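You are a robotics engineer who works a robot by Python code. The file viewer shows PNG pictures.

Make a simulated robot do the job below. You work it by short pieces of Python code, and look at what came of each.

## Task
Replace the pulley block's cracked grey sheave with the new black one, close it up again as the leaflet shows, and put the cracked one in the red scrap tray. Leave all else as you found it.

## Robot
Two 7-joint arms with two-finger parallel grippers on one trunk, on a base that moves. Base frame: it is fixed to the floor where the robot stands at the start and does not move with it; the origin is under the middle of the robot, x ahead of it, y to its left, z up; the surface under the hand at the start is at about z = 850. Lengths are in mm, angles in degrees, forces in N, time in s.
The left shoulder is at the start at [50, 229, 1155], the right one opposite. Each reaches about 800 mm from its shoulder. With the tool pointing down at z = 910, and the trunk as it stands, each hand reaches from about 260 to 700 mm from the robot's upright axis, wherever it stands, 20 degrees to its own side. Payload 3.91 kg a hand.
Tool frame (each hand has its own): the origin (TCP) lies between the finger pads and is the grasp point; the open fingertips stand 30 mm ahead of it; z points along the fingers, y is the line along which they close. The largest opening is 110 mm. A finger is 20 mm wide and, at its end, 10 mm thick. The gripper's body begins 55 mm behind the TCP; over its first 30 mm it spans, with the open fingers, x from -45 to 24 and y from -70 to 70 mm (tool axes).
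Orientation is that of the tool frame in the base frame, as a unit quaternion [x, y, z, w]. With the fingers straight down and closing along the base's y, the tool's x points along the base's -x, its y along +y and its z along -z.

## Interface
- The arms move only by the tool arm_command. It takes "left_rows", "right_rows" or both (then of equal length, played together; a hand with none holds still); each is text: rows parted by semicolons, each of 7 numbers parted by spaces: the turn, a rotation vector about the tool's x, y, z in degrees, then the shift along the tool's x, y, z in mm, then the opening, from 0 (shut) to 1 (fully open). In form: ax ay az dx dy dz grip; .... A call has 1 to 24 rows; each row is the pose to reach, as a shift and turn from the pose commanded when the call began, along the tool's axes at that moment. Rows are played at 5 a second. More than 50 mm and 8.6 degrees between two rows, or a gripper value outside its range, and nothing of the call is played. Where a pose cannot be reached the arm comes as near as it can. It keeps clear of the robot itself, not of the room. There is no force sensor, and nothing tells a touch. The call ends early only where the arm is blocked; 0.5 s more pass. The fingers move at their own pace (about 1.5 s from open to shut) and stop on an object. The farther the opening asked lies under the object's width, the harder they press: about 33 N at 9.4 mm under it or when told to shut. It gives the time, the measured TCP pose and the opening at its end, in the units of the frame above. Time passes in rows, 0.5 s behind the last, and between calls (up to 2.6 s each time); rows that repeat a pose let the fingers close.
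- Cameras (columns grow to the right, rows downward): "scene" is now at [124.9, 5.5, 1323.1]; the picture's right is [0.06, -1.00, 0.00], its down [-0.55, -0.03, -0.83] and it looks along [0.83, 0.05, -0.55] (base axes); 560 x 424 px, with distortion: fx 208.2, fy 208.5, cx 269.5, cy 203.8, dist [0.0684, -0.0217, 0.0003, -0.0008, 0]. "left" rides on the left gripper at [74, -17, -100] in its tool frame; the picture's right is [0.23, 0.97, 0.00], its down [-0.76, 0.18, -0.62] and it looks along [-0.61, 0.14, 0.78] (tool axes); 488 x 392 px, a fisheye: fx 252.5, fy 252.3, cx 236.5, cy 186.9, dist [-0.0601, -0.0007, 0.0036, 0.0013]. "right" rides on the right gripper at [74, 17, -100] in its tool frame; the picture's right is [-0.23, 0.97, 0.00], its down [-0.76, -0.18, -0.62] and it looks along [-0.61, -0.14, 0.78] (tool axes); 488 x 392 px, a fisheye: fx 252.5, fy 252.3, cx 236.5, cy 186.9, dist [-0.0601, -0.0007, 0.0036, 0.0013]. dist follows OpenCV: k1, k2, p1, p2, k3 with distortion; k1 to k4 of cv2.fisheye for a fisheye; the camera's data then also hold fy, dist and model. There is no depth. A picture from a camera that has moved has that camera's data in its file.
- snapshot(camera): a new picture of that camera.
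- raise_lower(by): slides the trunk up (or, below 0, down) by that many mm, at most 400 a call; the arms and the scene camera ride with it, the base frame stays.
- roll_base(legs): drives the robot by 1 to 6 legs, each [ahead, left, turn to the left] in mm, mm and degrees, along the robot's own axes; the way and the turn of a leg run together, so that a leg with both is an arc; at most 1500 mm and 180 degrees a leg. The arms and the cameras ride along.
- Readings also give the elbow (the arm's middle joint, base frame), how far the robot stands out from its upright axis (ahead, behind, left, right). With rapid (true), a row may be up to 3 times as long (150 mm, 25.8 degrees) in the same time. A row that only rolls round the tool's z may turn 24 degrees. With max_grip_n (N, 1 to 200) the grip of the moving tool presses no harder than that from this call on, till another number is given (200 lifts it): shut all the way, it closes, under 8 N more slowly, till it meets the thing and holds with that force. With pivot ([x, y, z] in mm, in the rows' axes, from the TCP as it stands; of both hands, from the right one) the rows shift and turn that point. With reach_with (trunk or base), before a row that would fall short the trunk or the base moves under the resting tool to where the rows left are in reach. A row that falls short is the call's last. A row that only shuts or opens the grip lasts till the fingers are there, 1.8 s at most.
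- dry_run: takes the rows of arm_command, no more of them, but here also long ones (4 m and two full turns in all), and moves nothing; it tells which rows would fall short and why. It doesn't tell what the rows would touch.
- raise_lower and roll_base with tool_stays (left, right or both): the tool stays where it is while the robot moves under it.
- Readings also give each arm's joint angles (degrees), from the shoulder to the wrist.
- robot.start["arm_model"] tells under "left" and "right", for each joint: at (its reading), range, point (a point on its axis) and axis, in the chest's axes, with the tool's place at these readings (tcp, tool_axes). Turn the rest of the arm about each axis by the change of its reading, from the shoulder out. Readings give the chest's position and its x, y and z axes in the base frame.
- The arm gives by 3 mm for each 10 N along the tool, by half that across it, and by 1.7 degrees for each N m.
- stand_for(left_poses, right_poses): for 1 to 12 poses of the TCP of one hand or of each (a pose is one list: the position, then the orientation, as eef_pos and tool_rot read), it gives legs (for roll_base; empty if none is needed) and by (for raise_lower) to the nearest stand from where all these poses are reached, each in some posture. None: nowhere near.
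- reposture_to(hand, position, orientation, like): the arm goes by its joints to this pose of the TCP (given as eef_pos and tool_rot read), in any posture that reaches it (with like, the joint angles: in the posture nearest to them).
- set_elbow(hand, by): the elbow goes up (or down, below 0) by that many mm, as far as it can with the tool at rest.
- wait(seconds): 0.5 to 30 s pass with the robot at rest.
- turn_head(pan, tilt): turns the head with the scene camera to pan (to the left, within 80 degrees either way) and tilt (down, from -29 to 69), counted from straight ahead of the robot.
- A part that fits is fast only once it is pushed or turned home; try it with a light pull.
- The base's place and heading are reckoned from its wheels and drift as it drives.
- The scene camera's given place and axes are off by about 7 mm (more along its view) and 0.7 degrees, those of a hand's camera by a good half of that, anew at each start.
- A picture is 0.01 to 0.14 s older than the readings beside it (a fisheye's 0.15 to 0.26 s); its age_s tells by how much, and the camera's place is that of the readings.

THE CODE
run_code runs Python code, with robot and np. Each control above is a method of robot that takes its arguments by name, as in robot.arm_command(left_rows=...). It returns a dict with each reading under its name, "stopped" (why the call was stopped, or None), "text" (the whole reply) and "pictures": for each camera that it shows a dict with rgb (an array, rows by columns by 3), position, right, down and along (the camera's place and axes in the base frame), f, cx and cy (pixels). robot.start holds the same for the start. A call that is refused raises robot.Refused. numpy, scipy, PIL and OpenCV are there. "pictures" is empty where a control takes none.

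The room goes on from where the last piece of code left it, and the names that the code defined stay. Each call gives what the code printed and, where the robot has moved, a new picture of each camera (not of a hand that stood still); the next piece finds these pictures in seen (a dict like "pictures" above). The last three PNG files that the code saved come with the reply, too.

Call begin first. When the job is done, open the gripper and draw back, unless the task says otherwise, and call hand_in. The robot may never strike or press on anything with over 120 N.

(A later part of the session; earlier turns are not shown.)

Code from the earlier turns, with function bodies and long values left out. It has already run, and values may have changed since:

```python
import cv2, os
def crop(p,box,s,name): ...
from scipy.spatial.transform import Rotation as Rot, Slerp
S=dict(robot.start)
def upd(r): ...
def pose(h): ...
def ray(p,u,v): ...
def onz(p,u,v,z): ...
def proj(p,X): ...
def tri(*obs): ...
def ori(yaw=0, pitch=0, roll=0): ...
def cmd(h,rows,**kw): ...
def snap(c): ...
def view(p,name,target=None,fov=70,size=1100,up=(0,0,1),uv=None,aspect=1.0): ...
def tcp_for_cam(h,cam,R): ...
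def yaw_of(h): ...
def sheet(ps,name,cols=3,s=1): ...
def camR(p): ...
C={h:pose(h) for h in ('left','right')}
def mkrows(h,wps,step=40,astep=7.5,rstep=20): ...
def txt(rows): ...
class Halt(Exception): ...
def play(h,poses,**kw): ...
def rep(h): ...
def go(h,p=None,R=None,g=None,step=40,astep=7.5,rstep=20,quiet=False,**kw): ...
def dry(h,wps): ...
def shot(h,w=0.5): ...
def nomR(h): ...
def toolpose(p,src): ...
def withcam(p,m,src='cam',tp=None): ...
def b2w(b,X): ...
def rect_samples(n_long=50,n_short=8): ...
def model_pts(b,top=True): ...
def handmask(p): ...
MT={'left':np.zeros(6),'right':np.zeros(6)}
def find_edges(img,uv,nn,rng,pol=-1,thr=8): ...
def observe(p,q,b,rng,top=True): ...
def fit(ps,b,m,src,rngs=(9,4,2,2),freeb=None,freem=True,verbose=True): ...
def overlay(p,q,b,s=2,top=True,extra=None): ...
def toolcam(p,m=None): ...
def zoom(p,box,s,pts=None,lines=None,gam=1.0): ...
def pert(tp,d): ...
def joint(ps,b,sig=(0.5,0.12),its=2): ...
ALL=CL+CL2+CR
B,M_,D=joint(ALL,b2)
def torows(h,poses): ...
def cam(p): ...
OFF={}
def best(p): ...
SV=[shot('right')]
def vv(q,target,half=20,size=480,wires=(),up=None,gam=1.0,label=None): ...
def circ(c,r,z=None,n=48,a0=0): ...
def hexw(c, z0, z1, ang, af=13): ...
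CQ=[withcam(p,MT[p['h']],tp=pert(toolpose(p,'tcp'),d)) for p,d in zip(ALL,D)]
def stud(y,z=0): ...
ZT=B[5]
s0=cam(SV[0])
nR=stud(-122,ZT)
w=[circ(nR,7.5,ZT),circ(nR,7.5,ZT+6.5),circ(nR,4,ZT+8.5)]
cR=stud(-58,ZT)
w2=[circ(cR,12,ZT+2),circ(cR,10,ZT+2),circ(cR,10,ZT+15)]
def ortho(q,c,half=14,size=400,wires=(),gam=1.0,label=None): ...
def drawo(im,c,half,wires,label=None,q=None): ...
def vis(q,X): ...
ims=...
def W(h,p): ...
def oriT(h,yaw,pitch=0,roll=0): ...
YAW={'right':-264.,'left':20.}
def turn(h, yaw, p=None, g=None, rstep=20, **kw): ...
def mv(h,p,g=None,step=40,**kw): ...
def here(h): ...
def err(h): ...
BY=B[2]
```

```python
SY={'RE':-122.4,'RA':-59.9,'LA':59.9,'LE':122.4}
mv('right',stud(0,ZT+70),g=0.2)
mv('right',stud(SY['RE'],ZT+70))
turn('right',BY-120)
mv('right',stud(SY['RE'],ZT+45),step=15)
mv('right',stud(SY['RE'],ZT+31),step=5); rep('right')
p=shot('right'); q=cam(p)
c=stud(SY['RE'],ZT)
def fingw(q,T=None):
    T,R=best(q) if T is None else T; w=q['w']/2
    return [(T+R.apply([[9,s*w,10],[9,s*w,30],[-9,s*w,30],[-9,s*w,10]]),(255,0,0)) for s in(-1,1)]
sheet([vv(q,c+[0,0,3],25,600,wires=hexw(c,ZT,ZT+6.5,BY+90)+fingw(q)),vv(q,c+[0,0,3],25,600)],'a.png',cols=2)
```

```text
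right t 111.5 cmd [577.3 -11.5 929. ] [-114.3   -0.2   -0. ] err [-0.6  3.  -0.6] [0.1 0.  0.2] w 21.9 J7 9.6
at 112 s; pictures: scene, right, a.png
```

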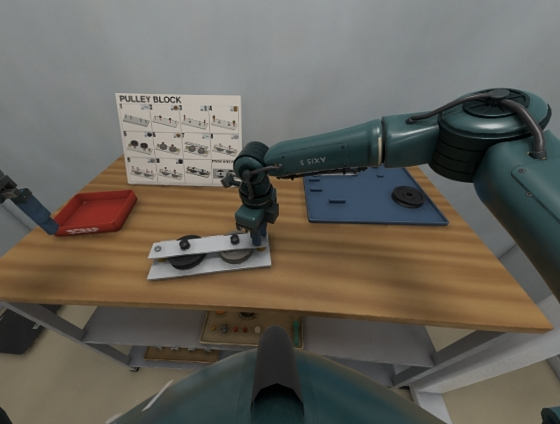

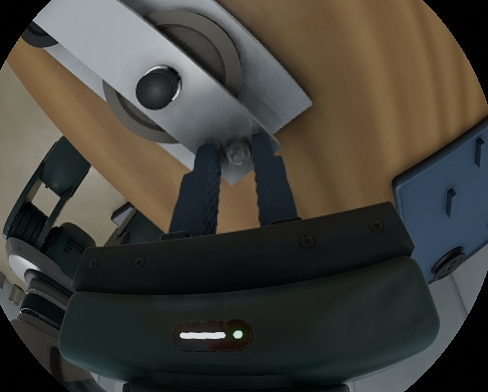

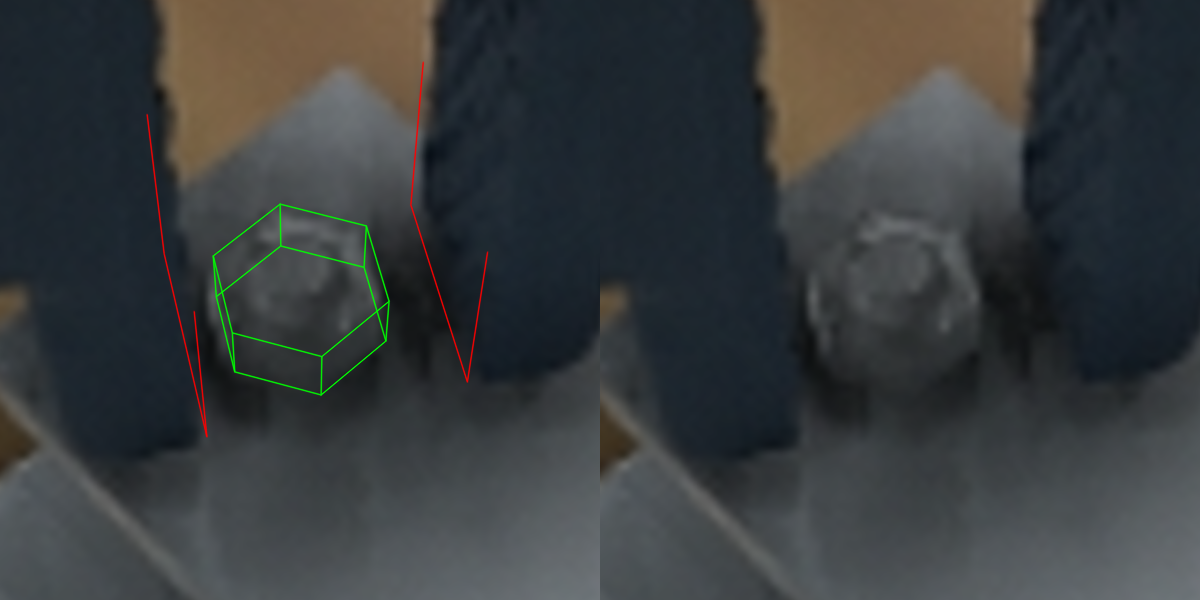

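```python
TOP=True
def loc(p,b=None,sig=(0.7,0.7,0.5,0.1),rngs=(4,2,2),verbose=True,free_yaw=False):
    b=B if b is None else b
    tp=best(p); d=np.zeros(6); Wt=1/np.array([sig[0],sig[1],sig[2],sig[3],sig[3],3 if free_yaw else sig[3]*1.5])
    for rng in rngs:
        i,e,n_=observe(p,withcam(p,MT[p['h']],tp=pert(tp,d)),b,rng,TOP); X=model_pts(b,TOP)[0][i]
        if len(i)<8: print('few edges'); break
        def res(x): return np.r_[((proj(withcam(p,MT[p['h']],tp=pert(tp,x)),X)-e)*n_).sum(1)/0.5,x*Wt]
        for k in range(3):
            r=res(d); J=np.array([(res(d+1e-4*np.eye(6)[j])-r)/1e-4 for j in range(6)]).T
            w=np.ones(len(r)); w[:len(i)]=1/np.sqrt(1+(r[:len(i)]/0.7)**2); Jw=J*w[:,None]
            d=d-np.linalg.lstsq(Jw,r*w,rcond=None)[0]
    T,R=pert(tp,d); q=withcam(p,MT[p['h']],tp=(T,R)); q['T']=(T,R)
    if verbose and len(i)>=8:
        Tc,Rc=pert(p['C'],OFF[p['h']])
        print('loc n',len(i),'rms %.2f'%(np.median(np.abs(res(d)[:len(i)]))*.5*1.48),'true-cmd',T-Tc,(R*Rc.inv()).as_rotvec(degrees=True),'sd',np.sqrt(np.diag(np.linalg.inv(Jw.T@Jw)))[:3])
    return q
def intool(q,X): T,R=q['T']; return R.inv().apply(np.array(X)-T)
q=loc(p); print('stud in tool',intool(q,c))
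def grip(h,g,n=1,**kw):
    play(h,[(C[h][0],C[h][1],g)]*n,**kw); return S[h+'_grip_width']
print(grip('right',0)); rep('right')
p2=shot('right'); q2=loc(p2); print('stud in tool',intool(q2,c))
sheet([vv(x,c+[0,0,3],25,600,wires=hexw(c,ZT,ZT+6.5,BY+90)+fingw(x,x['T']),gam=0.7) for x in(q,q2)]+[vv(q2,c+[0,0,3],25,600,gam=.7)],'a.png',cols=3)
```

```text
loc n 57 rms 0.12 true-cmd [-1.34  0.49 -0.33] [-0.01  0.14 -0.02] sd [0.13 0.23 0.23]
stud in tool [ 0.14  1.49 30.67]
12.2
right t 112.5 cmd [577.3 -11.5 929. ] [-114.3   -0.2   -0. ] err [ 1.7  1.3 -1.3] [ 0.2 -0.1  0. ] w 12.2 J7 9.5
loc n 57 rms 0.11 true-cmd [ 0.07 -0.09 -0.31] [-0.16 -0.01  0.04] sd [0.13 0.25 0.22]
stud in tool [ 0.13 -0.14 30.69]
at 113 s; pictures: scene, right, a.png
```

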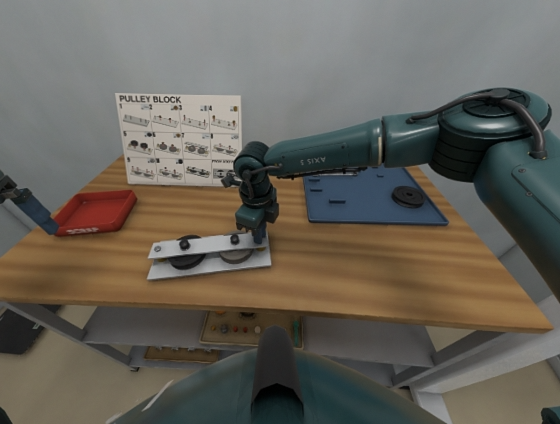

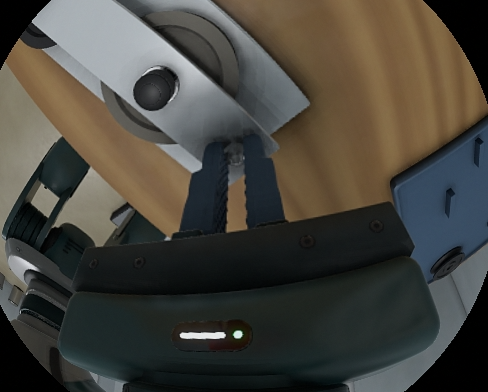

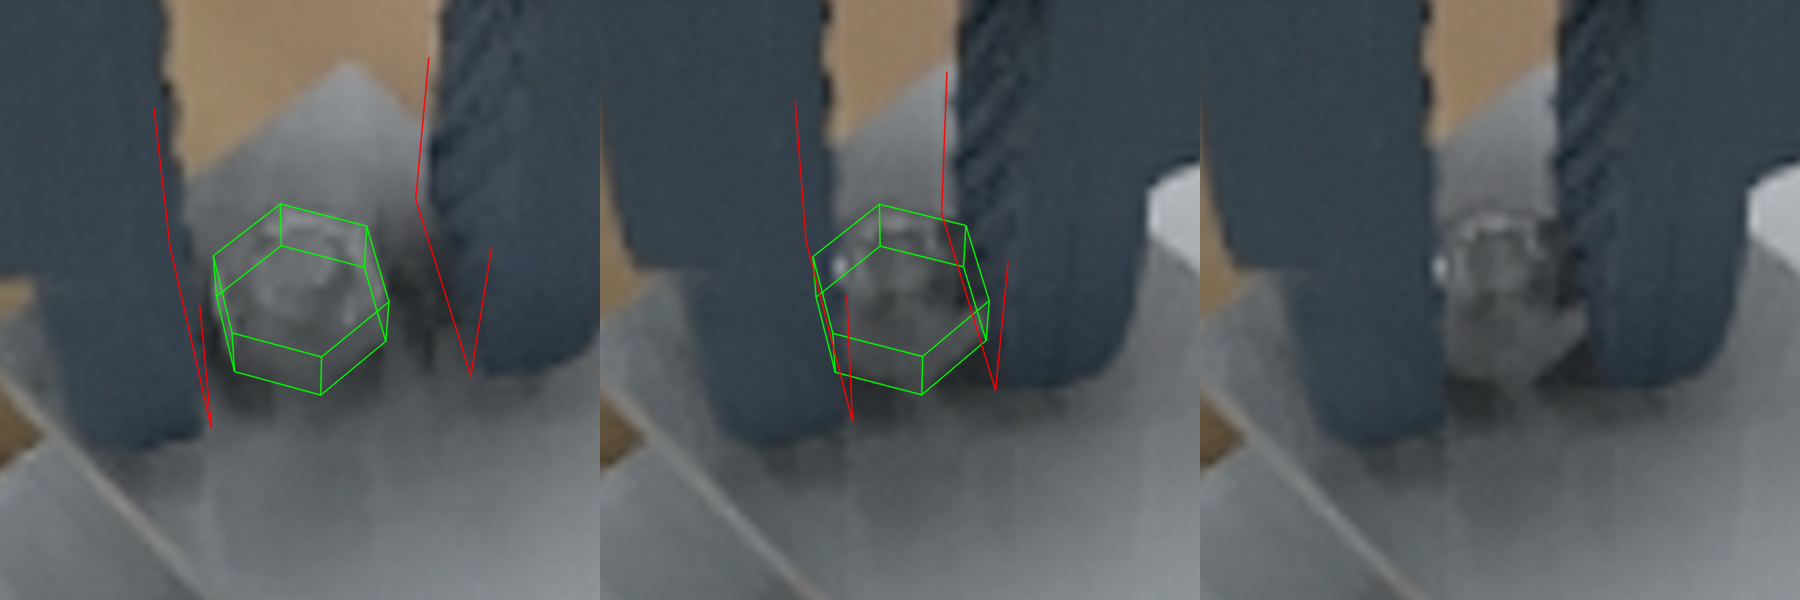

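```python
ims=[]
for k in range(3):
    turn('right',YAW['right']+10,rstep=4); rep('right')
    p=shot('right',0); q=loc(p,free_yaw=True); print('stud in tool',intool(q,c))
    ims.append(vv(q,c+[0,0,3],25,600,gam=.7))
sheet(ims,'a.png')
```

```text
right t 113.9 cmd [577.3 -11.5 929. ] [-104.3   -0.2   -0.1] err [ 1.5  1.3 -1.3] [ 0.1 -0.4 -0.3] w 12.1 J7 0.3
loc n 58 rms 0.06 true-cmd [-0.18 -0.07 -0.28] [-0.06 -0.29 -3.79] sd [0.13 0.25 0.22]
stud in tool [ 0.1  -0.01 30.72]
right t 114.7 cmd [577.3 -11.5 929. ] [-94.3  -0.2  -0.1] err [ 1.4  1.3 -1.3] [ 0.1 -0.4 -0.1] w 12.1 J7 -9.7
loc n 55 rms 0.08 true-cmd [-0.25 -0.02 -0.26] [-0.03 -0.31 -3.77] sd [0.14 0.27 0.21]
stud in tool [ 0.05  0.08 30.74]
right t 115.5 cmd [577.3 -11.5 929. ] [-84.3  -0.1  -0.1] err [ 1.3  1.3 -1.3] [ 0.  -0.4 -0. ] w 12.1 J7 -19.6
loc n 68 rms 0.12 true-cmd [-0.13  0.15 -0.02] [-0.13 -0.29 -4.09] sd [0.12 0.28 0.18]
stud in tool [-0.07 -0.03 30.98]
at 115 s; pictures: scene, right, a.png
```

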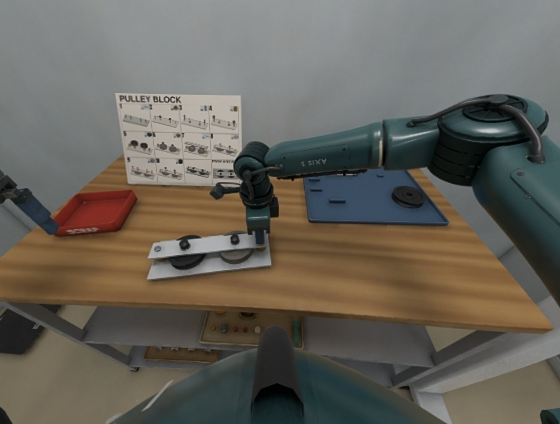

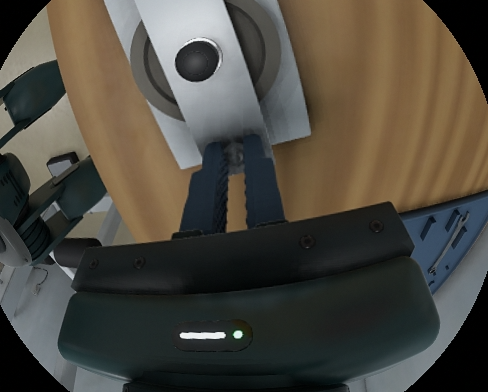

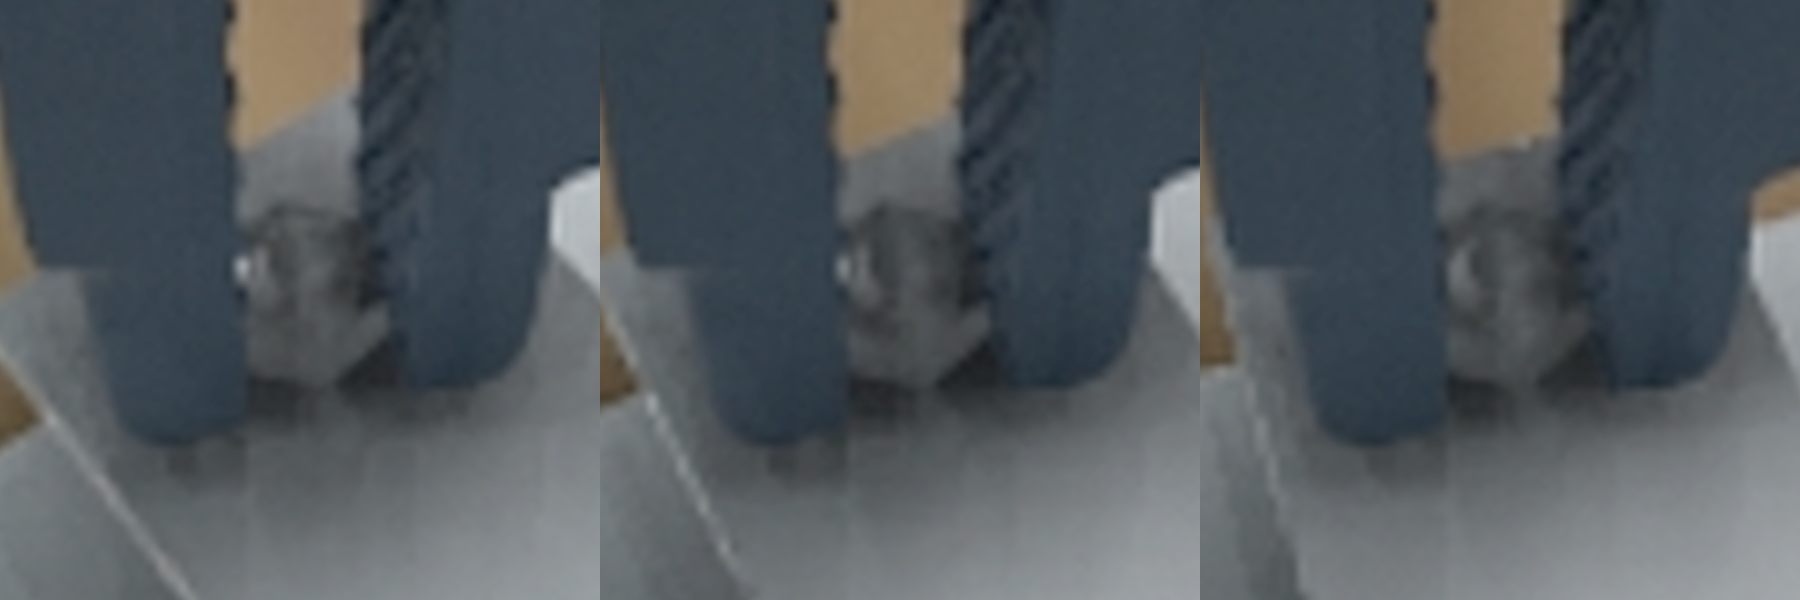

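```python
def reblock(q,p,frac=1.0):
    # move the block model so that the vision-fitted tool pose q['T'] agrees in yaw (and by frac in xy) with the best reading
    global B
    T,R=q['T']; T0,R0=best(p); dy=(R0*R.inv()).as_rotvec(degrees=True)[2]
    Rz=Rot.from_euler('z',dy,degrees=True); c0=np.array([B[0],B[1],0]); Tn=T+(T0-T)*frac
    c1=Rz.apply(c0-T)+Tn
    B=B.copy(); B[0],B[1]=c1[:2]; B[2]+=dy
    return B[:3]
B0=B.copy()
print(reblock(q,p,0)); q=loc(p); BY=B[2]
print(intool(q,stud(SY['RE'],ZT)))
mv('right',here('right')+[0,0,0.5])
turn('right',55.84,rstep=15); rep('right')
p=shot('right',0); q=loc(p,free_yaw=True); print(intool(q,stud(SY['RE'],ZT)))
```

```text
[556.85 110.31   9.76]
loc n 68 rms 0.12 true-cmd [-0.13  0.14 -0.02] [-0.12 -0.29 -0.16] sd [0.12 0.28 0.18]
[-0.06 -0.03 30.98]
right t 118.1 cmd [577.3 -11.5 929.5] [55.7  0.2 -0. ] err [ 0.1  0.4 -1.6] [ 0.2 -0.2 -0.2] w 12.1 J7 -159.3
few edges
[-0.33  0.16 31.13]
at 118 s; pictures: scene, right
```

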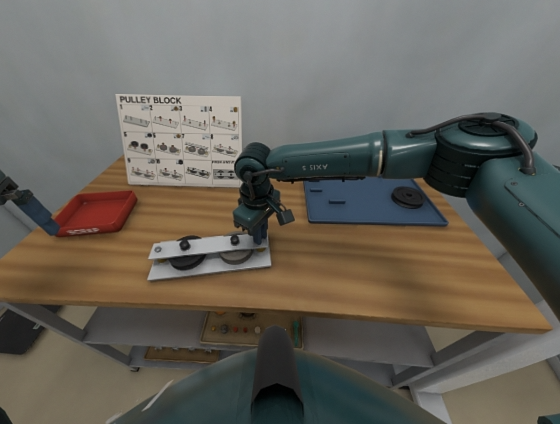

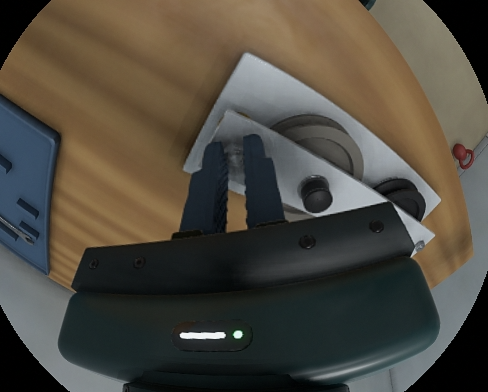

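```python
def observe(p,q,b,rng,top=True,near=0.06,full=False):
    X,N,ids=model_pts(b,top)
    uv=proj(q,X); T=np.cross(N,[0,0,1]); tt=proj(q,X+T)-uv; tt/=np.linalg.norm(tt,axis=1)[:,None]
    nn=np.c_[-tt[:,1],tt[:,0]]; nn*=np.sign(((proj(q,X+N)-uv)*nn).sum(1))[:,None]
    if 'mask' not in p: p['mask']=handmask(p)
    ok=(uv[:,0]>3)&(uv[:,0]<484)&(uv[:,1]>3)&(uv[:,1]<388)
    ok[ok]=p['mask'][uv[ok,1].astype(int),uv[ok,0].astype(int)]==0
    D=q['position']-X
    sw=((proj(q,X-np.c_[0*ids,0*ids,np.where(ids==0,5,8)])-uv)*nn).sum(1)
    ok&=((D*N).sum(1)/D[:,2]<near)
    Ri=Rot.from_euler('z',-b[2],degrees=True)
    def atz(z): return Ri.apply(X+D*((z-X[:,2])/D[:,2])[:,None]-[b[0],b[1],0])
    if top:
        A=atz(b[5]); ok&=~((ids==1)&(np.abs(A[:,0])<b[4]/2+5)&(np.abs(A[:,1])<b[3]/2+5))
        A=atz(b[5]-5); ok&=~((ids==1)&(np.abs(A[:,0])<b[4]/2+3)&(np.abs(A[:,1])<b[3]/2+3))
    for z in(7,14):
        A=atz(b[5]+z)
        for y in(-60,60,-122,122): ok&=~(np.hypot(A[:,0],A[:,1]-y)<(16 if abs(y)<70 else 9))
    for z in (868,878,889):
        A=atz(z)
        for y in(-60,60): ok&=~((ids==1)&(np.hypot(A[:,0],A[:,1]-y)<49))
        for y in(-122,122): ok&=~((ids==1)&(np.hypot(A[:,0],A[:,1]-y)<17))
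    e,good,st=find_edges(p['rgb'][...,2].astype(float),uv,nn,rng,thr=7)
    ok&=good
    if full: return np.where(ok)[0],e[ok],nn[ok],sw[ok],ids[ok],((e-uv)*nn).sum(1)[ok],Ri.apply(N)[ok]
    return np.where(ok)[0],e[ok],nn[ok]
rows_=[]
for q_ in CQ:
    i,e,n_,sw,ids,r,N=observe(q_,q_,B0,3,near=9,full=True)
    rows_.append(np.c_[sw,ids,r,N[:,:2].round(),np.full(len(r),q_['h']=='right')])
A=np.vstack(rows_)
for hh in(0,1):
  for id_ in(0,1):
    for N in((1,0),(-1,0),(0,1),(0,-1)):
        m=(A[:,1]==id_)&(A[:,3]==N[0])&(A[:,4]==N[1])&(A[:,5]==hh); s=''
        for lo,hi in((-9,0),(0,.5),(.5,1),(1,1.5),(1.5,2.5),(2.5,9)):
            k=m&(A[:,0]>lo)&(A[:,0]<=hi); s+=' | %3d %5.2f %4.2f'%(k.sum(),np.median(A[k,2]),A[k,2].std()) if k.sum()>2 else ' |'+' '*15
        print(hh,id_,'%2d %2d'%N,s)
```

```text
0 0  1  0  | 370  0.02 0.19 | 102  0.10 0.15 |  35  0.30 0.26 |  55  0.23 0.27 |  45  1.04 0.55 |               
0 0 -1  0  | 282  0.03 0.19 |  84  0.05 0.15 |  11  0.35 0.15 | 121  0.27 0.25 |  88  0.29 0.63 |  30  1.95 1.17
0 0  0  1  |  65 -0.00 0.09 |                |                |                |                |               
0 0  0 -1  |  71 -0.01 0.09 |                |                |                |                |               
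0 1  1  0  | 400  0.00 0.14 |                | 100  0.38 0.19 |                |                |               
0 1 -1  0  | 317  0.02 0.15 |  82  0.24 0.15 |  79  0.25 0.17 |  39  0.23 0.18 |  26  1.09 0.28 |               
0 1  0  1  |  60 -0.01 0.08 |                |                |                |                |               
0 1  0 -1  |  70  0.01 0.08 |                |                |                |                |               
1 0  1  0  | 284 -0.01 0.22 |  90  0.01 0.20 |  83  0.09 0.21 |  28 -0.11 0.17 |  33  1.33 0.56 |               
1 0 -1  0  | 248 -0.01 0.16 |  87  0.00 0.17 |   4 -0.13 0.05 |  96  0.06 0.21 |  50 -0.06 0.98 |               
1 0  0  1  |  55  0.00 0.11 |                |                |                |                |               
1 0  0 -1  |  55  0.02 0.19 |                |                |                |                |               
1 1  1  0  | 329 -0.01 0.15 |  40  0.02 0.16 |  50  0.33 0.25 |                |                |               
1 1 -1  0  | 294  0.00 0.17 |  54 -0.01 0.12 |  46  0.05 0.14 |                |  38  0.02 0.25 |               
1 1  0  1  |  55  0.01 0.11 |                |                |                |                |               
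1 1  0 -1  |  58 -0.01 0.18 |                |                |                |                |
at 118 s; pictures: none, as the robot has not moved
```

```python
def loc(p,b=None,sig=(0.7,0.7,0.5,0.1),rngs=(4,2.5,2),verbose=True,free_yaw=False,d0=None):
    b=B if b is None else b
    tp=best(p); d=np.zeros(6) if d0 is None else np.array(d0,float); Wt=1/np.array([sig[0],sig[1],sig[2],sig[3],sig[3],3 if free_yaw else sig[3]*1.5])
    sd=None
    for rng in rngs:
        i,e,n_,sw,ids,r0,N=observe(p,withcam(p,MT[p['h']],tp=pert(tp,d)),b,rng,TOP,near=9,full=True); X=model_pts(b,TOP)[0][i]
        if len(i)<8: print('few edges'); break
        wt=np.where(sw<.5,1,np.where(sw<1.5,.5,.3)); bias=np.where((sw>=.5)&(sw<1.5),.15,0)
        def raw(x): return ((e-proj(withcam(p,MT[p['h']],tp=pert(tp,x)),X))*n_).sum(1)
        for k in range(4):
            r0=raw(d); bs=np.where((sw>=1.5)&(np.abs(r0-sw)<np.abs(r0)),sw,bias)
            def res(x): return np.r_[(raw(x)-bs)*wt/0.5,x*Wt]
            r=res(d); J=np.array([(res(d+1e-4*np.eye(6)[j])-r)/1e-4 for j in range(6)]).T
            w=np.ones(len(r)); w[:len(i)]=1/np.sqrt(1+((r0-bs)/0.4)**2); Jw=J*w[:,None]
            d=d-np.linalg.lstsq(Jw,r*w,rcond=None)[0]
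        sd=np.sqrt(np.diag(np.linalg.inv(Jw.T@Jw)))
    T,R=pert(tp,d); q=withcam(p,MT[p['h']],tp=(T,R)); q['T']=(T,R); q['sd']=sd
    Tc,Rc=pert(p['C'],OFF[p['h']]); q['e']=T-Tc; q['er']=(R*Rc.inv()).as_rotvec(degrees=True)
    if sd is not None:
        q['rms']=np.median(np.abs(raw(d)-bs))*1.48
        if verbose: print('loc n',len(i),'rms %.2f'%q['rms'],'true-cmd',q['e'],q['er'],'sd',sd[:3])
    return q
def look(h,y=None,w=0,**kw):
    p=shot(h,w); q=loc(p,free_yaw=True,**kw)
    if y is not None: print('   stud in tool',intool(q,stud(SY[y],ZT)))
    return p,q
q=loc(p,free_yaw=True); print(intool(q,stud(SY['RE'],ZT)))
grip('right',0.19)
turn('right',-124.16); p,q=look('right','RE'); ims=[vv(q,stud(SY['RE'],ZT+3),20,600,gam=.7,wires=[circ(stud(SY['RE'],ZT+6.5),7.5)])]
turn('right',-244.16); rep('right'); p,q=look('right','RE'); ims+=[vv(q,stud(SY['RE'],ZT+3),20,600,gam=.7,wires=[circ(stud(SY['RE'],ZT+6.5),7.5)])]
sheet(ims,'a.png',cols=2)
```

```text
loc n 83 rms 0.17 true-cmd [-0.19 -0.09 -0.47] [ 0.05 -0.11 -4.83] sd [0.22 0.21 0.42]
[-0.14 -0.06 31.03]
loc n 14 rms 1.12 true-cmd [ 0.45 -0.58  0.16] [0.09 0.05 1.49] sd [0.35 0.36 0.45]
   stud in tool [ 0.23 -0.64 31.66]
right t 123.2 cmd [577.3 -11.5 929.5] [115.7   0.1   0.2] err [-0.7  1.7 -1.1] [ 0.3 -0.3  0. ] w 21.2 J7 137.4
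loc n 36 rms 0.17 true-cmd [-0.93  0.31 -0.38] [ 0.15 -0.21  6.77] sd [0.18 0.37 0.29]
   stud in tool [ 0.77 -0.49 31.12]
at 123 s; pictures: scene, right, a.png
```

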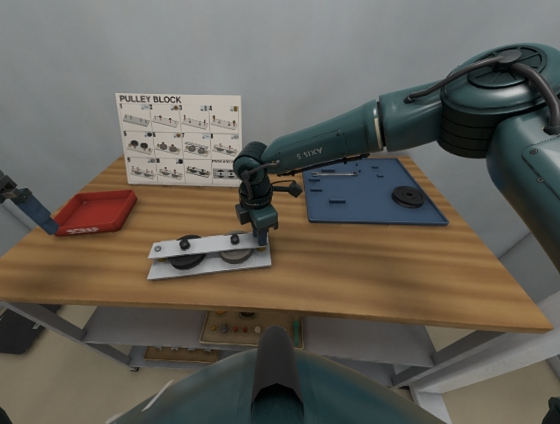

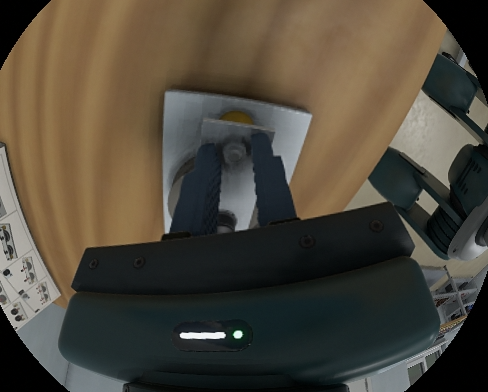

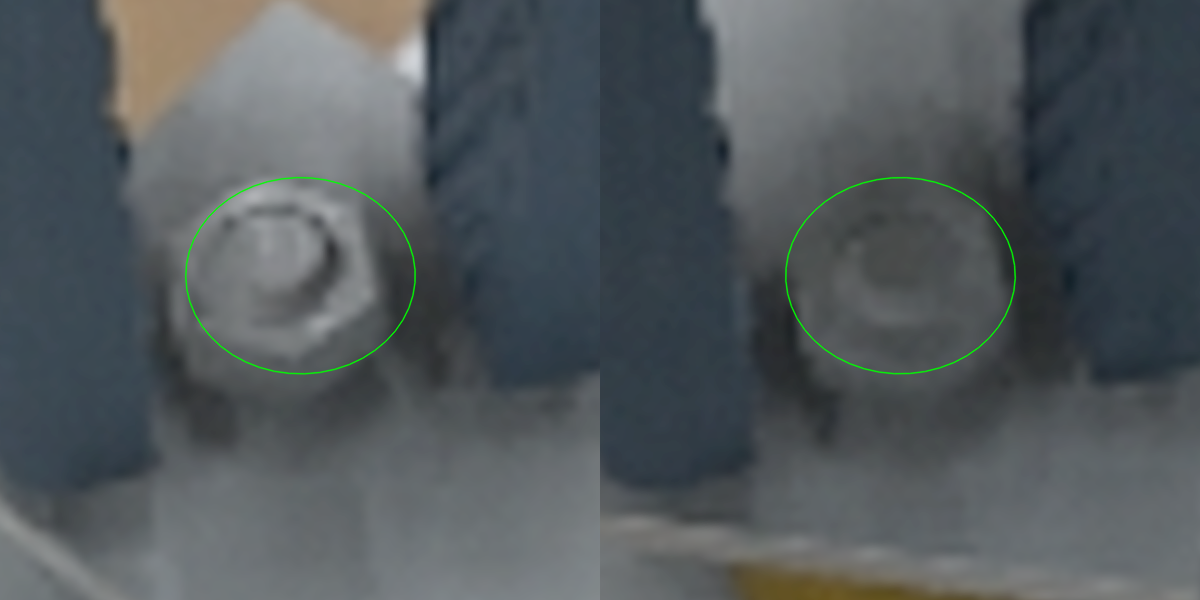

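```python
B=B0.copy(); BY=B[2]
def look(h,y=None,w=0.5,**kw):
    p=shot(h,w); q=loc(p,**kw)
    if y is not None: print('   stud in tool',intool(q,stud(SY[y],ZT)))
    return p,q
p,q=look('right','RE',free_yaw=True)
grip('right',0); rep('right'); p,q=look('right','RE',free_yaw=True)
mv('right',here('right')+[0,0,0.5]); 
turn('right',-124.16); rep('right'); p,q=look('right','RE',free_yaw=True)
turn('right',55.84); rep('right'); p,q=look('right','RE',free_yaw=True)
```

```text
loc n 35 rms 0.24 true-cmd [-1.07  0.64 -0.25] [0.17 0.04 0.17] sd [0.17 0.41 0.28]
   stud in tool [ 1.13 -0.67 31.24]
right t 124.2 cmd [577.3 -11.5 929.5] [115.7   0.1   0.2] err [ 0.8  1.8 -1.4] [ 0.3 -0.2  0.2] w 12.1 J7 137.1
loc n 40 rms 0.29 true-cmd [-0.57  0.74 -0.28] [ 0.1  -0.05  0.09] sd [0.17 0.45 0.25]
   stud in tool [ 0.95 -0.14 31.22]
right t 127.5 cmd [577.3 -11.5 930. ] [-124.3   -0.2    0. ] err [-0.4 -0.1 -1.3] [-0.4  0.2  0.4] w 12.0 J7 18.9
loc n 74 rms 0.16 true-cmd [-0.74 -1.25 -0.31] [-0.53  0.24  0.35] sd [0.2  0.24 0.31]
   stud in tool [ 1.77 -0.13 31.67]
right t 130.3 cmd [577.3 -11.5 930. ] [55.7  0.2 -0. ] err [ 1.1  0.6 -1.3] [ 0.4 -0.3  0.1] w 12.0 J7 -159.5
loc n 66 rms 0.16 true-cmd [ 1.03 -0.19 -0.23] [ 0.31 -0.12 -0.08] sd [0.18 0.44 0.38]
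   stud in tool [ 0.61  0.92 31.77]
at 131 s; pictures: scene, right
```

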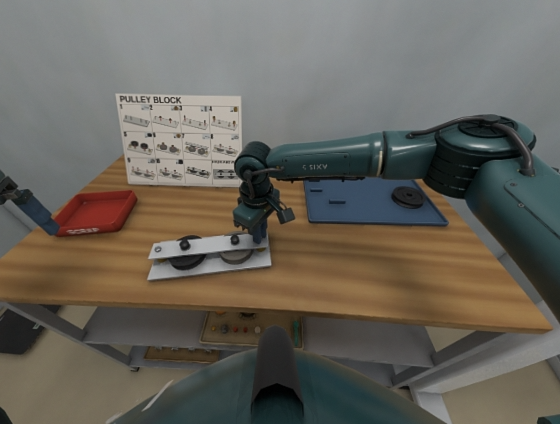

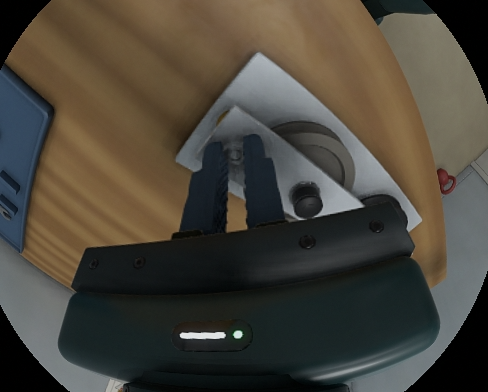

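```python
LOG={}
def pull(h,dz=2.0):
    z0=pose(h)[0][2]; p0=here(h)
    mv(h,p0+[0,0,dz]); z1=pose(h)[0][2]
    return z1-z0,p0
def un_stroke(h,y,y0,y1,rise=0.9,pic=None,test=True):
    grip(h,0.19)
    ims=[]
    if pic is not None:
        turn(h,pic); p,q=look(h,y); c=stud(SY[y],ZT+5); ims.append(vv(q,c,16,480,gam=.7))
    turn(h,y0)
    w=grip(h,0)
    mv(h,here(h)+[0,0,rise/2]); turn(h,y1); mv(h,here(h)+[0,0,rise/2])
    LOG[y]=LOG.get(y,0)+abs(y1-y0)
    d=None
    if test:
        d,p0=pull(h); mv(h,p0)
    print(y,'turned',LOG[y],'w',w,S[h+'_grip_width'],'z',round(here(h)[2]-ZT-30,2),'err',err(h),'pull',None if d is None else round(d,2))
    return d,ims
LOG['RE']=470
grip('right',0.19); mv('right',here('right')+[1.0,-0.5,0.4])
IM=[]
for k in range(3):
    d,ims=un_stroke('right','RE',-244.16,55.84,pic=-124.16); IM+=ims
    if d>1.4: break
sheet(IM,'a.png')
```

```text
loc n 80 rms 0.27 true-cmd [-0.69  0.06 -0.53] [-0.05  0.01 -0.2 ] sd [0.2  0.24 0.31]
   stud in tool [ 0.21 -0.52 31.87]
RE turned 770.0 w 12.0 11.9 z 3.3 err [-0.4  -0.97 -0.44] pull 0.1
loc n 78 rms 0.19 true-cmd [-0.59  0.69 -0.47] [0.18 0.1  0.1 ] sd [0.19 0.23 0.3 ]
   stud in tool [-0.44 -0.13 32.83]
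RE turned 1070.0 w 12.2 12.1 z 4.2 err [-0.5  -0.77  0.06] pull 0.0
loc n 79 rms 0.18 true-cmd [-0.6   0.13 -0.03] [-0.02  0.25  0.11] sd [0.19 0.23 0.3 ]
   stud in tool [ 0.18 -0.43 34.17]
RE turned 1370.0 w 12.2 12.1 z 5.1 err [-1.1  -0.27 -0.54] pull 0.0
at 165 s; pictures: scene, a.png
```

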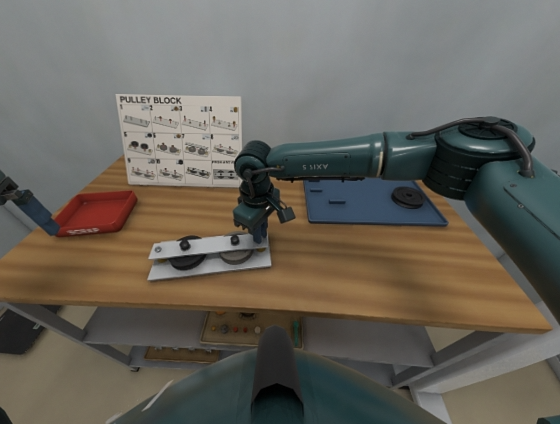

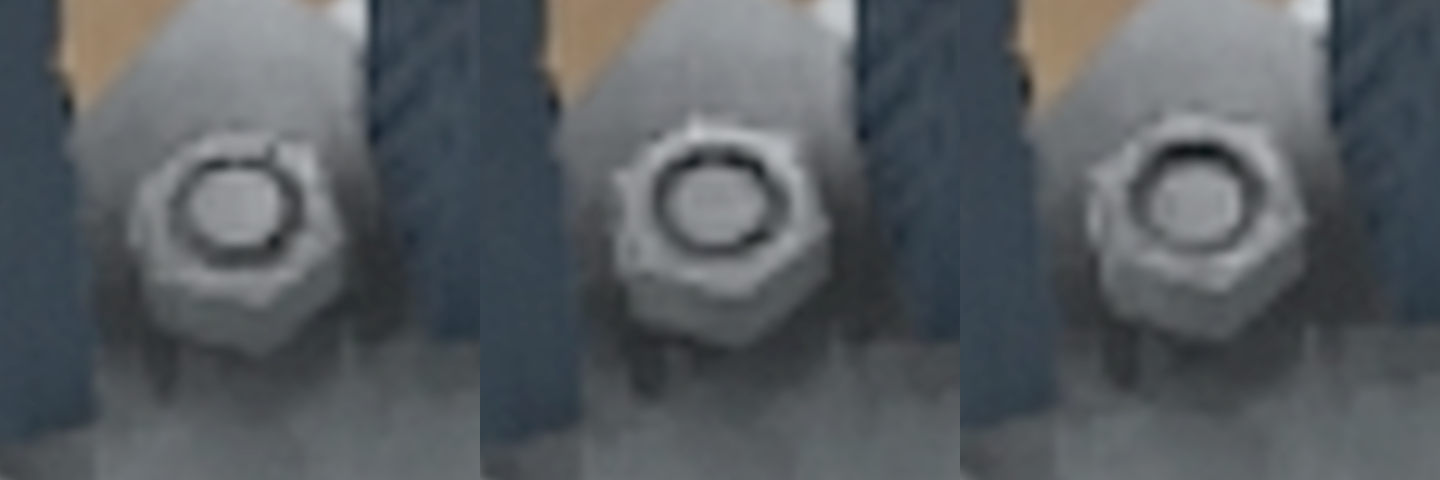

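```python
IM=[]
for k in range(4):
    d,ims=un_stroke('right','RE',-244.16,55.84,rise=1.04,pic=-124.16); IM+=ims
    if d>0.9: break
sheet(IM,'a.png',cols=4)
```

```text
loc n 79 rms 0.15 true-cmd [-0.68 -0.14  0.43] [ 0.03  0.16 -0.11] sd [0.19 0.23 0.3 ]
   stud in tool [ 0.39 -0.53 35.53]
RE turned 1670.0 w 12.1 12.0 z 6.14 err [-1.3   0.23 -0.28] pull 0.0
loc n 80 rms 0.20 true-cmd [-0.74  0.18 -0.34] [ 0.03  0.16 -0.24] sd [0.19 0.23 0.3 ]
   stud in tool [ 0.16 -0.31 35.8 ]
RE turned 1970.0 w 12.3 12.2 z 7.18 err [ 0.1  -0.17 -0.52] pull 2.0
at 189 s; pictures: scene, a.png
```

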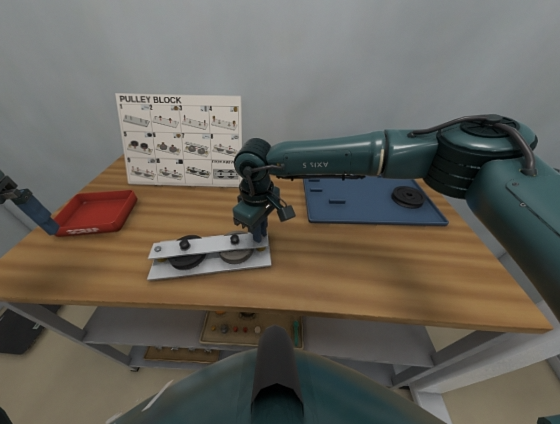

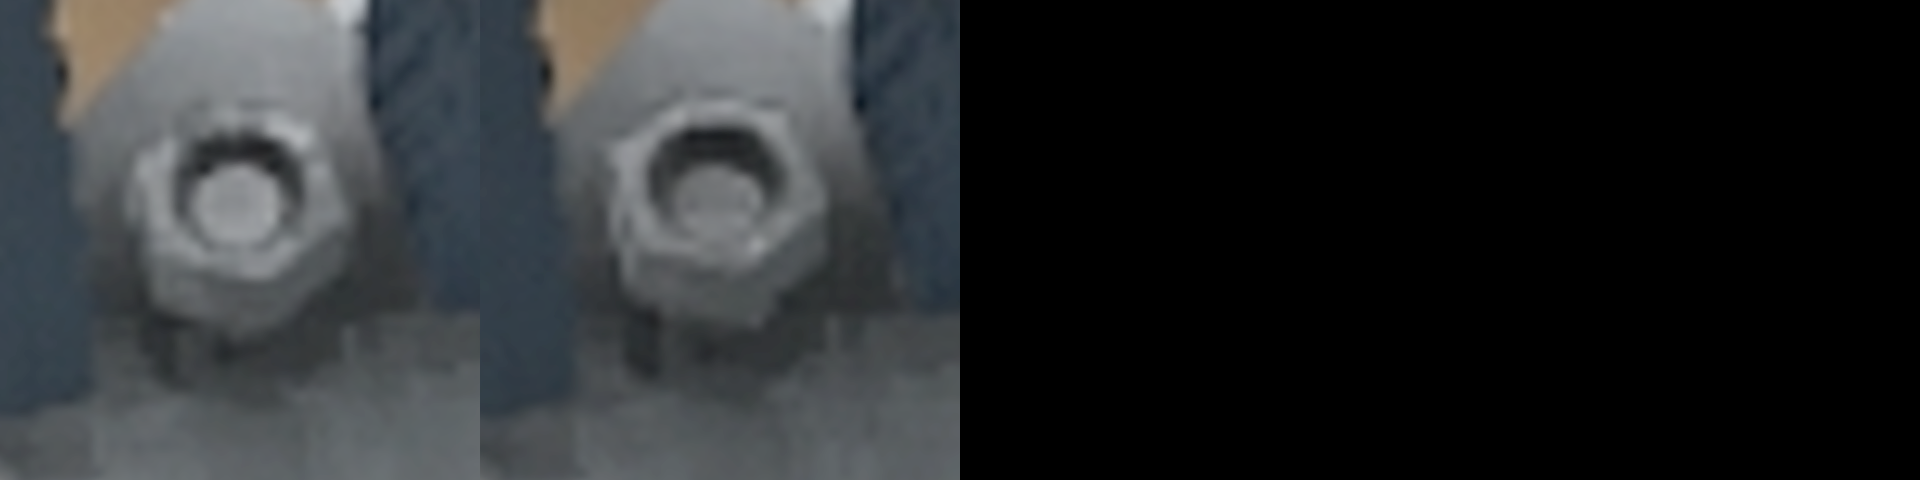

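```python
REC={}
REC['RE_off']=(here('right').copy(),YAW['right'])
mv('right',here('right')+[0,0,10],step=2); print(err('right'))
turn('right',-84.16); p,q=look('right','RE')
T,R=q['T']; n0=T+R.apply([0,0,30])
ims=[vv(q,n0,20,600,gam=.7,wires=hexw(n0,n0[2],n0[2]+6.5,YAW['right']+90)+[circ(stud(SY['RE'],ZT+8.5),3)]),vv(q,n0,20,600,gam=.7)]
sheet(ims,'a.png',cols=2); rep('right')
```

```text
[-1.2   0.33  0.18]
loc n 67 rms 0.20 true-cmd [-0.68 -0.09  0.15] [0.08 0.08 0.01] sd [0.13 0.3  0.21]
   stud in tool [ 0.54 -0.2  47.33]
right t 192.6 cmd [578.3 -12.  945.2] [-84.3  -0.1  -0.1] err [ 0.6  0.4 -0.4] [ 0.2 -0.   0.2] w 12.2 J7 -20.6
at 193 s; pictures: scene, right, a.png
```

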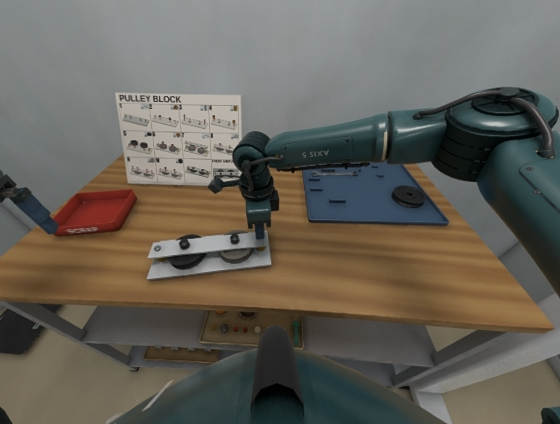

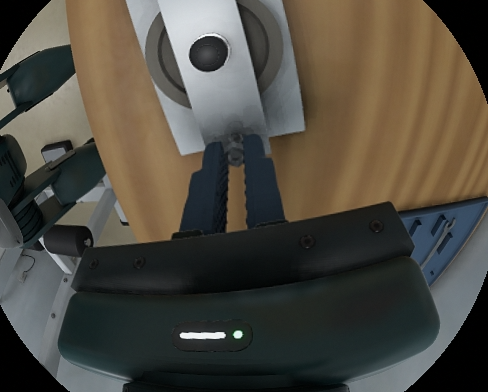

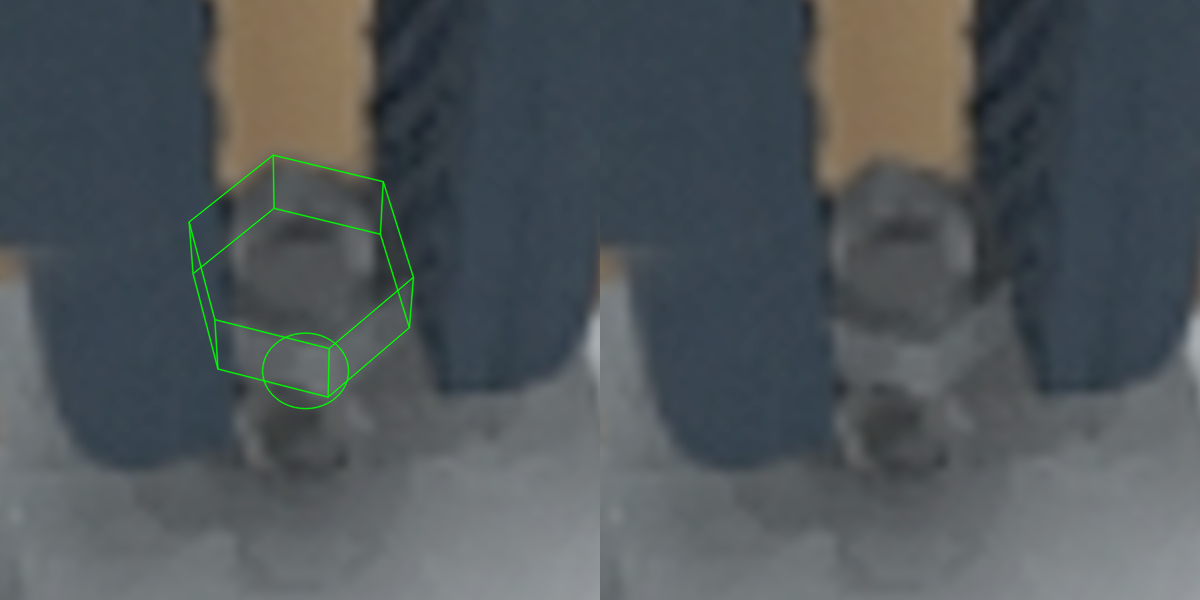

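```python
def touch(h,zmin,st=0.7,back=True,verbose=False):
    # lower until the reading stops following; returns the true-command z of first contact (about)
    prev=pose(h)[0]; z=here(h)[2]; n=0
    while z-st>=zmin-1e-6:
        z-=st; p=here(h); mv(h,[p[0],p[1],z]); cur=pose(h)[0]; d=cur-prev; prev=cur
        if verbose: print(round(z,1),d)
        n=n+1 if (abs(d[2])<0.3*st+0.06 and np.abs(d[:2]).max()<0.35) else 0
        if n>=2:
            zc=z+2*st+st/2
            if back: mv(h,[p[0],p[1],zc-0.3])
            return zc
    return None
PL={'RE':(560,-110),'RA':(560,-165),'capR':(560,-225),'washR':(620,-110),'bush':(620,-170)}
mv('right',here('right')+[0,0,30])
turn('right',-54.16); mv('right',[*PL['RE'],975]); mv('right',[*PL['RE'],900],step=20); mv('right',[*PL['RE'],890],step=4)
zc=touch('right',878,verbose=True); print(zc)
```

```text
889.3 [-0.9  0.3  0.9]
888.6 [0. 0. 0.]
887.9 [ 0.1  0.1 -1.7]
887.2 [ 0.9  0.2 -1.7]
886.5 [0. 0. 0.]
885.8 [ 0.9  0.3 -0.3]
885.1 [-0.1 -0.5 -1.7]
884.4 [ 0.   0.  -0.1]
883.7 [-0.8  0.7 -0.4]
883.0 [ 0.2 -1.2 -1.3]
882.3 [0. 0. 0.]
881.6 [ 0.3  1.  -0.1]
880.9 [-1.1 -0.4 -2.5]
880.2 [0.  0.1 0. ]
879.5 [ 0.   0.  -0.2]
881.2499999999993
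at 203 s; pictures: scene, right
```

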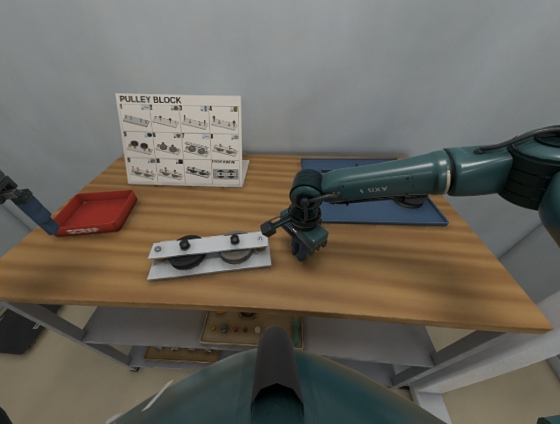

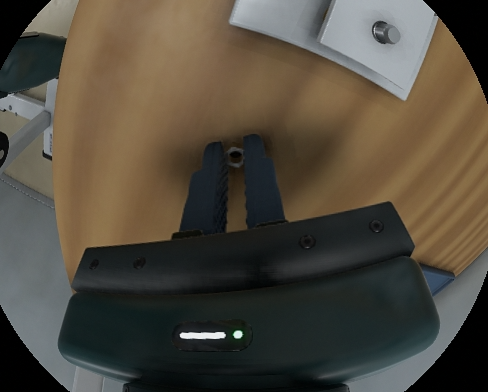

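```python
print(here('right'),pose('right')[0])
for z in (880.5,879.5,878.5,877.5):
    mv('right',[*PL['RE'],z]); print(z,pose('right')[0],S['chest position'],S['right_grip_width'])
mv('right',[*PL['RE'],880.5]); print(pose('right')[0])
```

```text
[ 560.   -110.    880.95] [ 559.8 -110.7  880.5]
880.5 [ 560.  -109.5  878.9] [129.4, -41.3, 1156.3] 12.2
879.5 [ 560.  -109.4  878.9] [129.2, -41.3, 1156.4] 12.2
878.5 [ 560.  -109.4  878.9] [129.1, -41.4, 1156.4] 12.2
877.5 [ 560.  -109.4  878.9] [128.9, -41.4, 1156.4] 12.2
[ 560.  -109.4  878.9]
at 206 s; pictures: scene
```

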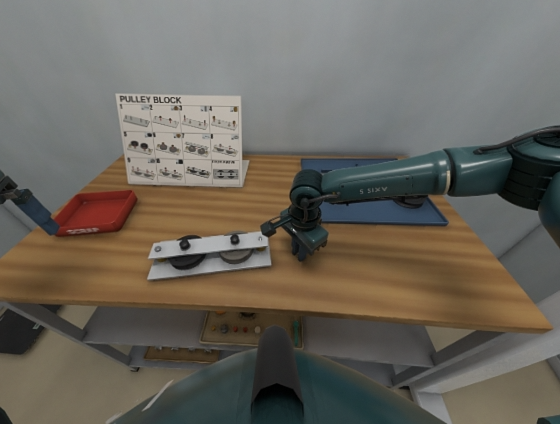

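```python
ZB=850.6
grip('right',0.2); REC['RE']=(here('right').copy(),YAW['right'])
mv('right',here('right')+[0,0,8],step=4); pa=shot('right')
mv('right',[*PL['RE'],960])
mv('right',stud(-100,ZT+60)); turn('right',-84.16)
p0=here('right').copy(); out=[]
for ax in(0,2):
    for k in range(9):
        d=np.zeros(3); d[ax]=0.25*k; mv('right',p0+d); p=shot('right'); q=loc(p,verbose=False,sig=(3,3,3,0.03))
        print(ax,0.25*k,(q['T'][0]-p0).round(2),(p['tcp']-p0).round(2),C['right'][0])
```

```text
0 0.0 [-1.14 -0.13  0.31] [-0.02 -0.66  0.66] [575.06  10.75 958.04]
0 0.25 [-1.13 -0.21  0.28] [-0.02 -0.76  0.66] [575.31  10.75 958.04]
0 0.5 [-1.13 -0.18  0.31] [-0.02 -0.76  0.66] [575.56  10.75 958.04]
0 0.75 [-0.1  -0.2   0.36] [0.48 0.14 0.26] [575.81  10.75 958.04]
0 1.0 [-0.13 -0.16  0.39] [0.48 0.14 0.26] [576.06  10.75 958.04]
0 1.25 [-0.11 -0.19  0.38] [0.48 0.14 0.26] [576.31  10.75 958.04]
0 1.5 [-0.12 -0.17  0.39] [0.48 0.14 0.26] [576.56  10.75 958.04]
0 1.75 [ 0.72  0.18 -0.74] [ 1.18  0.74 -1.24] [576.81  10.75 958.04]
0 2.0 [ 0.8   0.2  -0.62] [ 1.28  0.74 -1.14] [577.06  10.75 958.04]
2 0.0 [-1.2   0.14  0.5 ] [-0.42  0.04  0.46] [575.06  10.75 958.04]
2 0.25 [-1.18  0.14  0.44] [-0.42  0.04  0.36] [575.06  10.75 958.29]
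2 0.5 [-1.19  0.15  0.45] [-0.52  0.04  0.46] [575.06  10.75 958.54]
2 0.75 [-1.18  0.15  0.46] [-0.42  0.04  0.46] [575.06  10.75 958.79]
2 1.0 [-1.17  0.16  0.46] [-0.42  0.04  0.46] [575.06  10.75 959.04]
2 1.25 [-1.18  0.16  0.46] [-0.42  0.04  0.36] [575.06  10.75 959.29]
2 1.5 [-1.18  0.12  0.44] [-0.42  0.04  0.46] [575.06  10.75 959.54]
2 1.75 [-1.18  0.14  0.46] [-0.42  0.04  0.36] [575.06  10.75 959.79]
2 2.0 [-1.18  0.36  1.51] [-0.42 -0.36  2.26] [575.06  10.75 960.04]
at 225 s; pictures: scene, right
```

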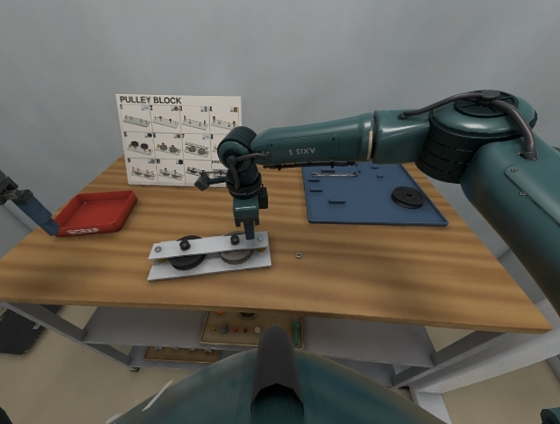

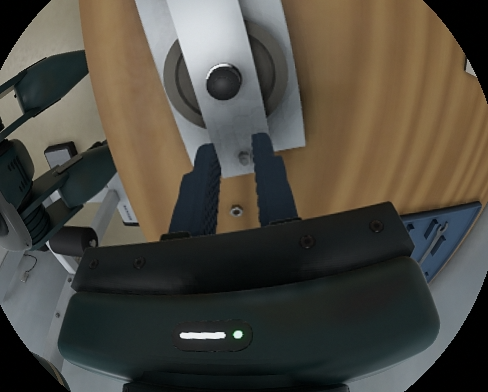

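```python
def align(h,y,ztip,tol=0.2,n=3,off=(0,0),up=3.0,verbose=True,target=None):
    # put the tool point (off, at tip) over the stud, measuring by picture; approach from above
    c=stud(SY[y],0) if target is None else np.array(target,float)
    for k in range(n):
        p=shot(h); q=loc(p,verbose=False,sig=(1.2,1.2,0.5,0.1)); T,R=q['T']
        tip=T+R.apply([off[0],off[1],30]); e=c[:2]-tip[:2]
        if verbose: print('  align e',e,'tipz %.2f'%(tip[2]-ZT),'rms %.2f'%q.get('rms',-1),'sd',q['sd'][:3],'yaw err %.2f'%q['er'][2])
        if np.abs(e).max()<tol or k==n-1: break
        x=here(h)[:2]+e
        play(h,mkrows(h,[(W(h,[*x,ztip+30+up]),None),(W(h,[*x,ztip+30+1.2]),None),(W(h,[*x,ztip+30]),None)]))
    return p,q
def down(h,ztip,st=2.0,**kw):
    x=here(h); return mv(h,[x[0],x[1],ztip+30],step=st,**kw)
def touch(h,zmin,st=1.15,back=True,verbose=False,need=2):
    prev=pose(h)[0]; z=here(h)[2]; n=0
    while z-st>=zmin+30-1e-6:
        z-=st; p=here(h); mv(h,[p[0],p[1],z]); cur=pose(h)[0]; d=cur-prev; prev=cur
        if verbose: print(round(z-30,1),d)
        n=n+1 if (abs(d[2])<0.35 and np.abs(d[:2]).max()<0.35) else 0
        if n>=need:
            zc=z+need*st
            if back: mv(h,[p[0],p[1],zc-0.5])
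            return zc-30
    return None
def lift_steps(h,n,st=1.2):
    z0=pose(h)[0][2]; out=[]
    for k in range(n):
        mv(h,here(h)+[0,0,st]); out.append(round(pose(h)[0][2]-z0,1))
    return out
grip('right',0.3)
mv('right',stud(SY['RA'],ZT+60)+[0.7,0,0]); down('right',ZT+22,4)
p,q=align('right','RA',ZT+22)
down('right',ZT+5); p,q=look('right','RA')
print(grip('right',0)); p,q=look('right','RA'); REC['capR_on']=(here('right').copy(),YAW['right'])
print(lift_steps('right',3)); p,q=look('right','RA'); rep('right')
c=stud(SY['RA'],ZT+5); sheet([vv(q,c,30,700,gam=.7)],'a.png',cols=1)
```

```text
align e [ 1.46 -1.05] tipz 21.56 rms 0.19 sd [0.13 0.72 0.21] yaw err 0.10
  align e [-0.32  0.81] tipz 21.56 rms 0.23 sd [0.17 1.19 0.21] yaw err 0.09
  align e [-0.36  0.39] tipz 21.87 rms 0.18 sd [0.17 1.19 0.21] yaw err 0.09
loc n 70 rms 0.22 true-cmd [-1.36 -0.25  0.07] [0.08 0.21 0.08] sd [0.13 0.7  0.19]
   stud in tool [ 0.47 -0.3  35.07]
19.7
loc n 75 rms 0.24 true-cmd [-1.65 -0.26  0.2 ] [0.07 0.22 0.13] sd [0.13 0.7  0.2 ]
   stud in tool [ 0.46  0.01 35.2 ]
[np.float64(0.0), np.float64(2.2), np.float64(1.9)]
loc n 75 rms 0.21 true-cmd [-1.29 -0.3  -0.23] [0.08 0.22 0.12] sd [0.13 0.7  0.21]
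   stud in tool [ 0.53 -0.34 38.37]
right t 237.0 cmd [572.8  50.4 936.6] [-84.3  -0.1  -0.1] err [-0.4  0.8 -1.6] [0.2 0.2 0.3] w 19.7 J7 -19.4
at 237 s; pictures: scene, right, a.png
```

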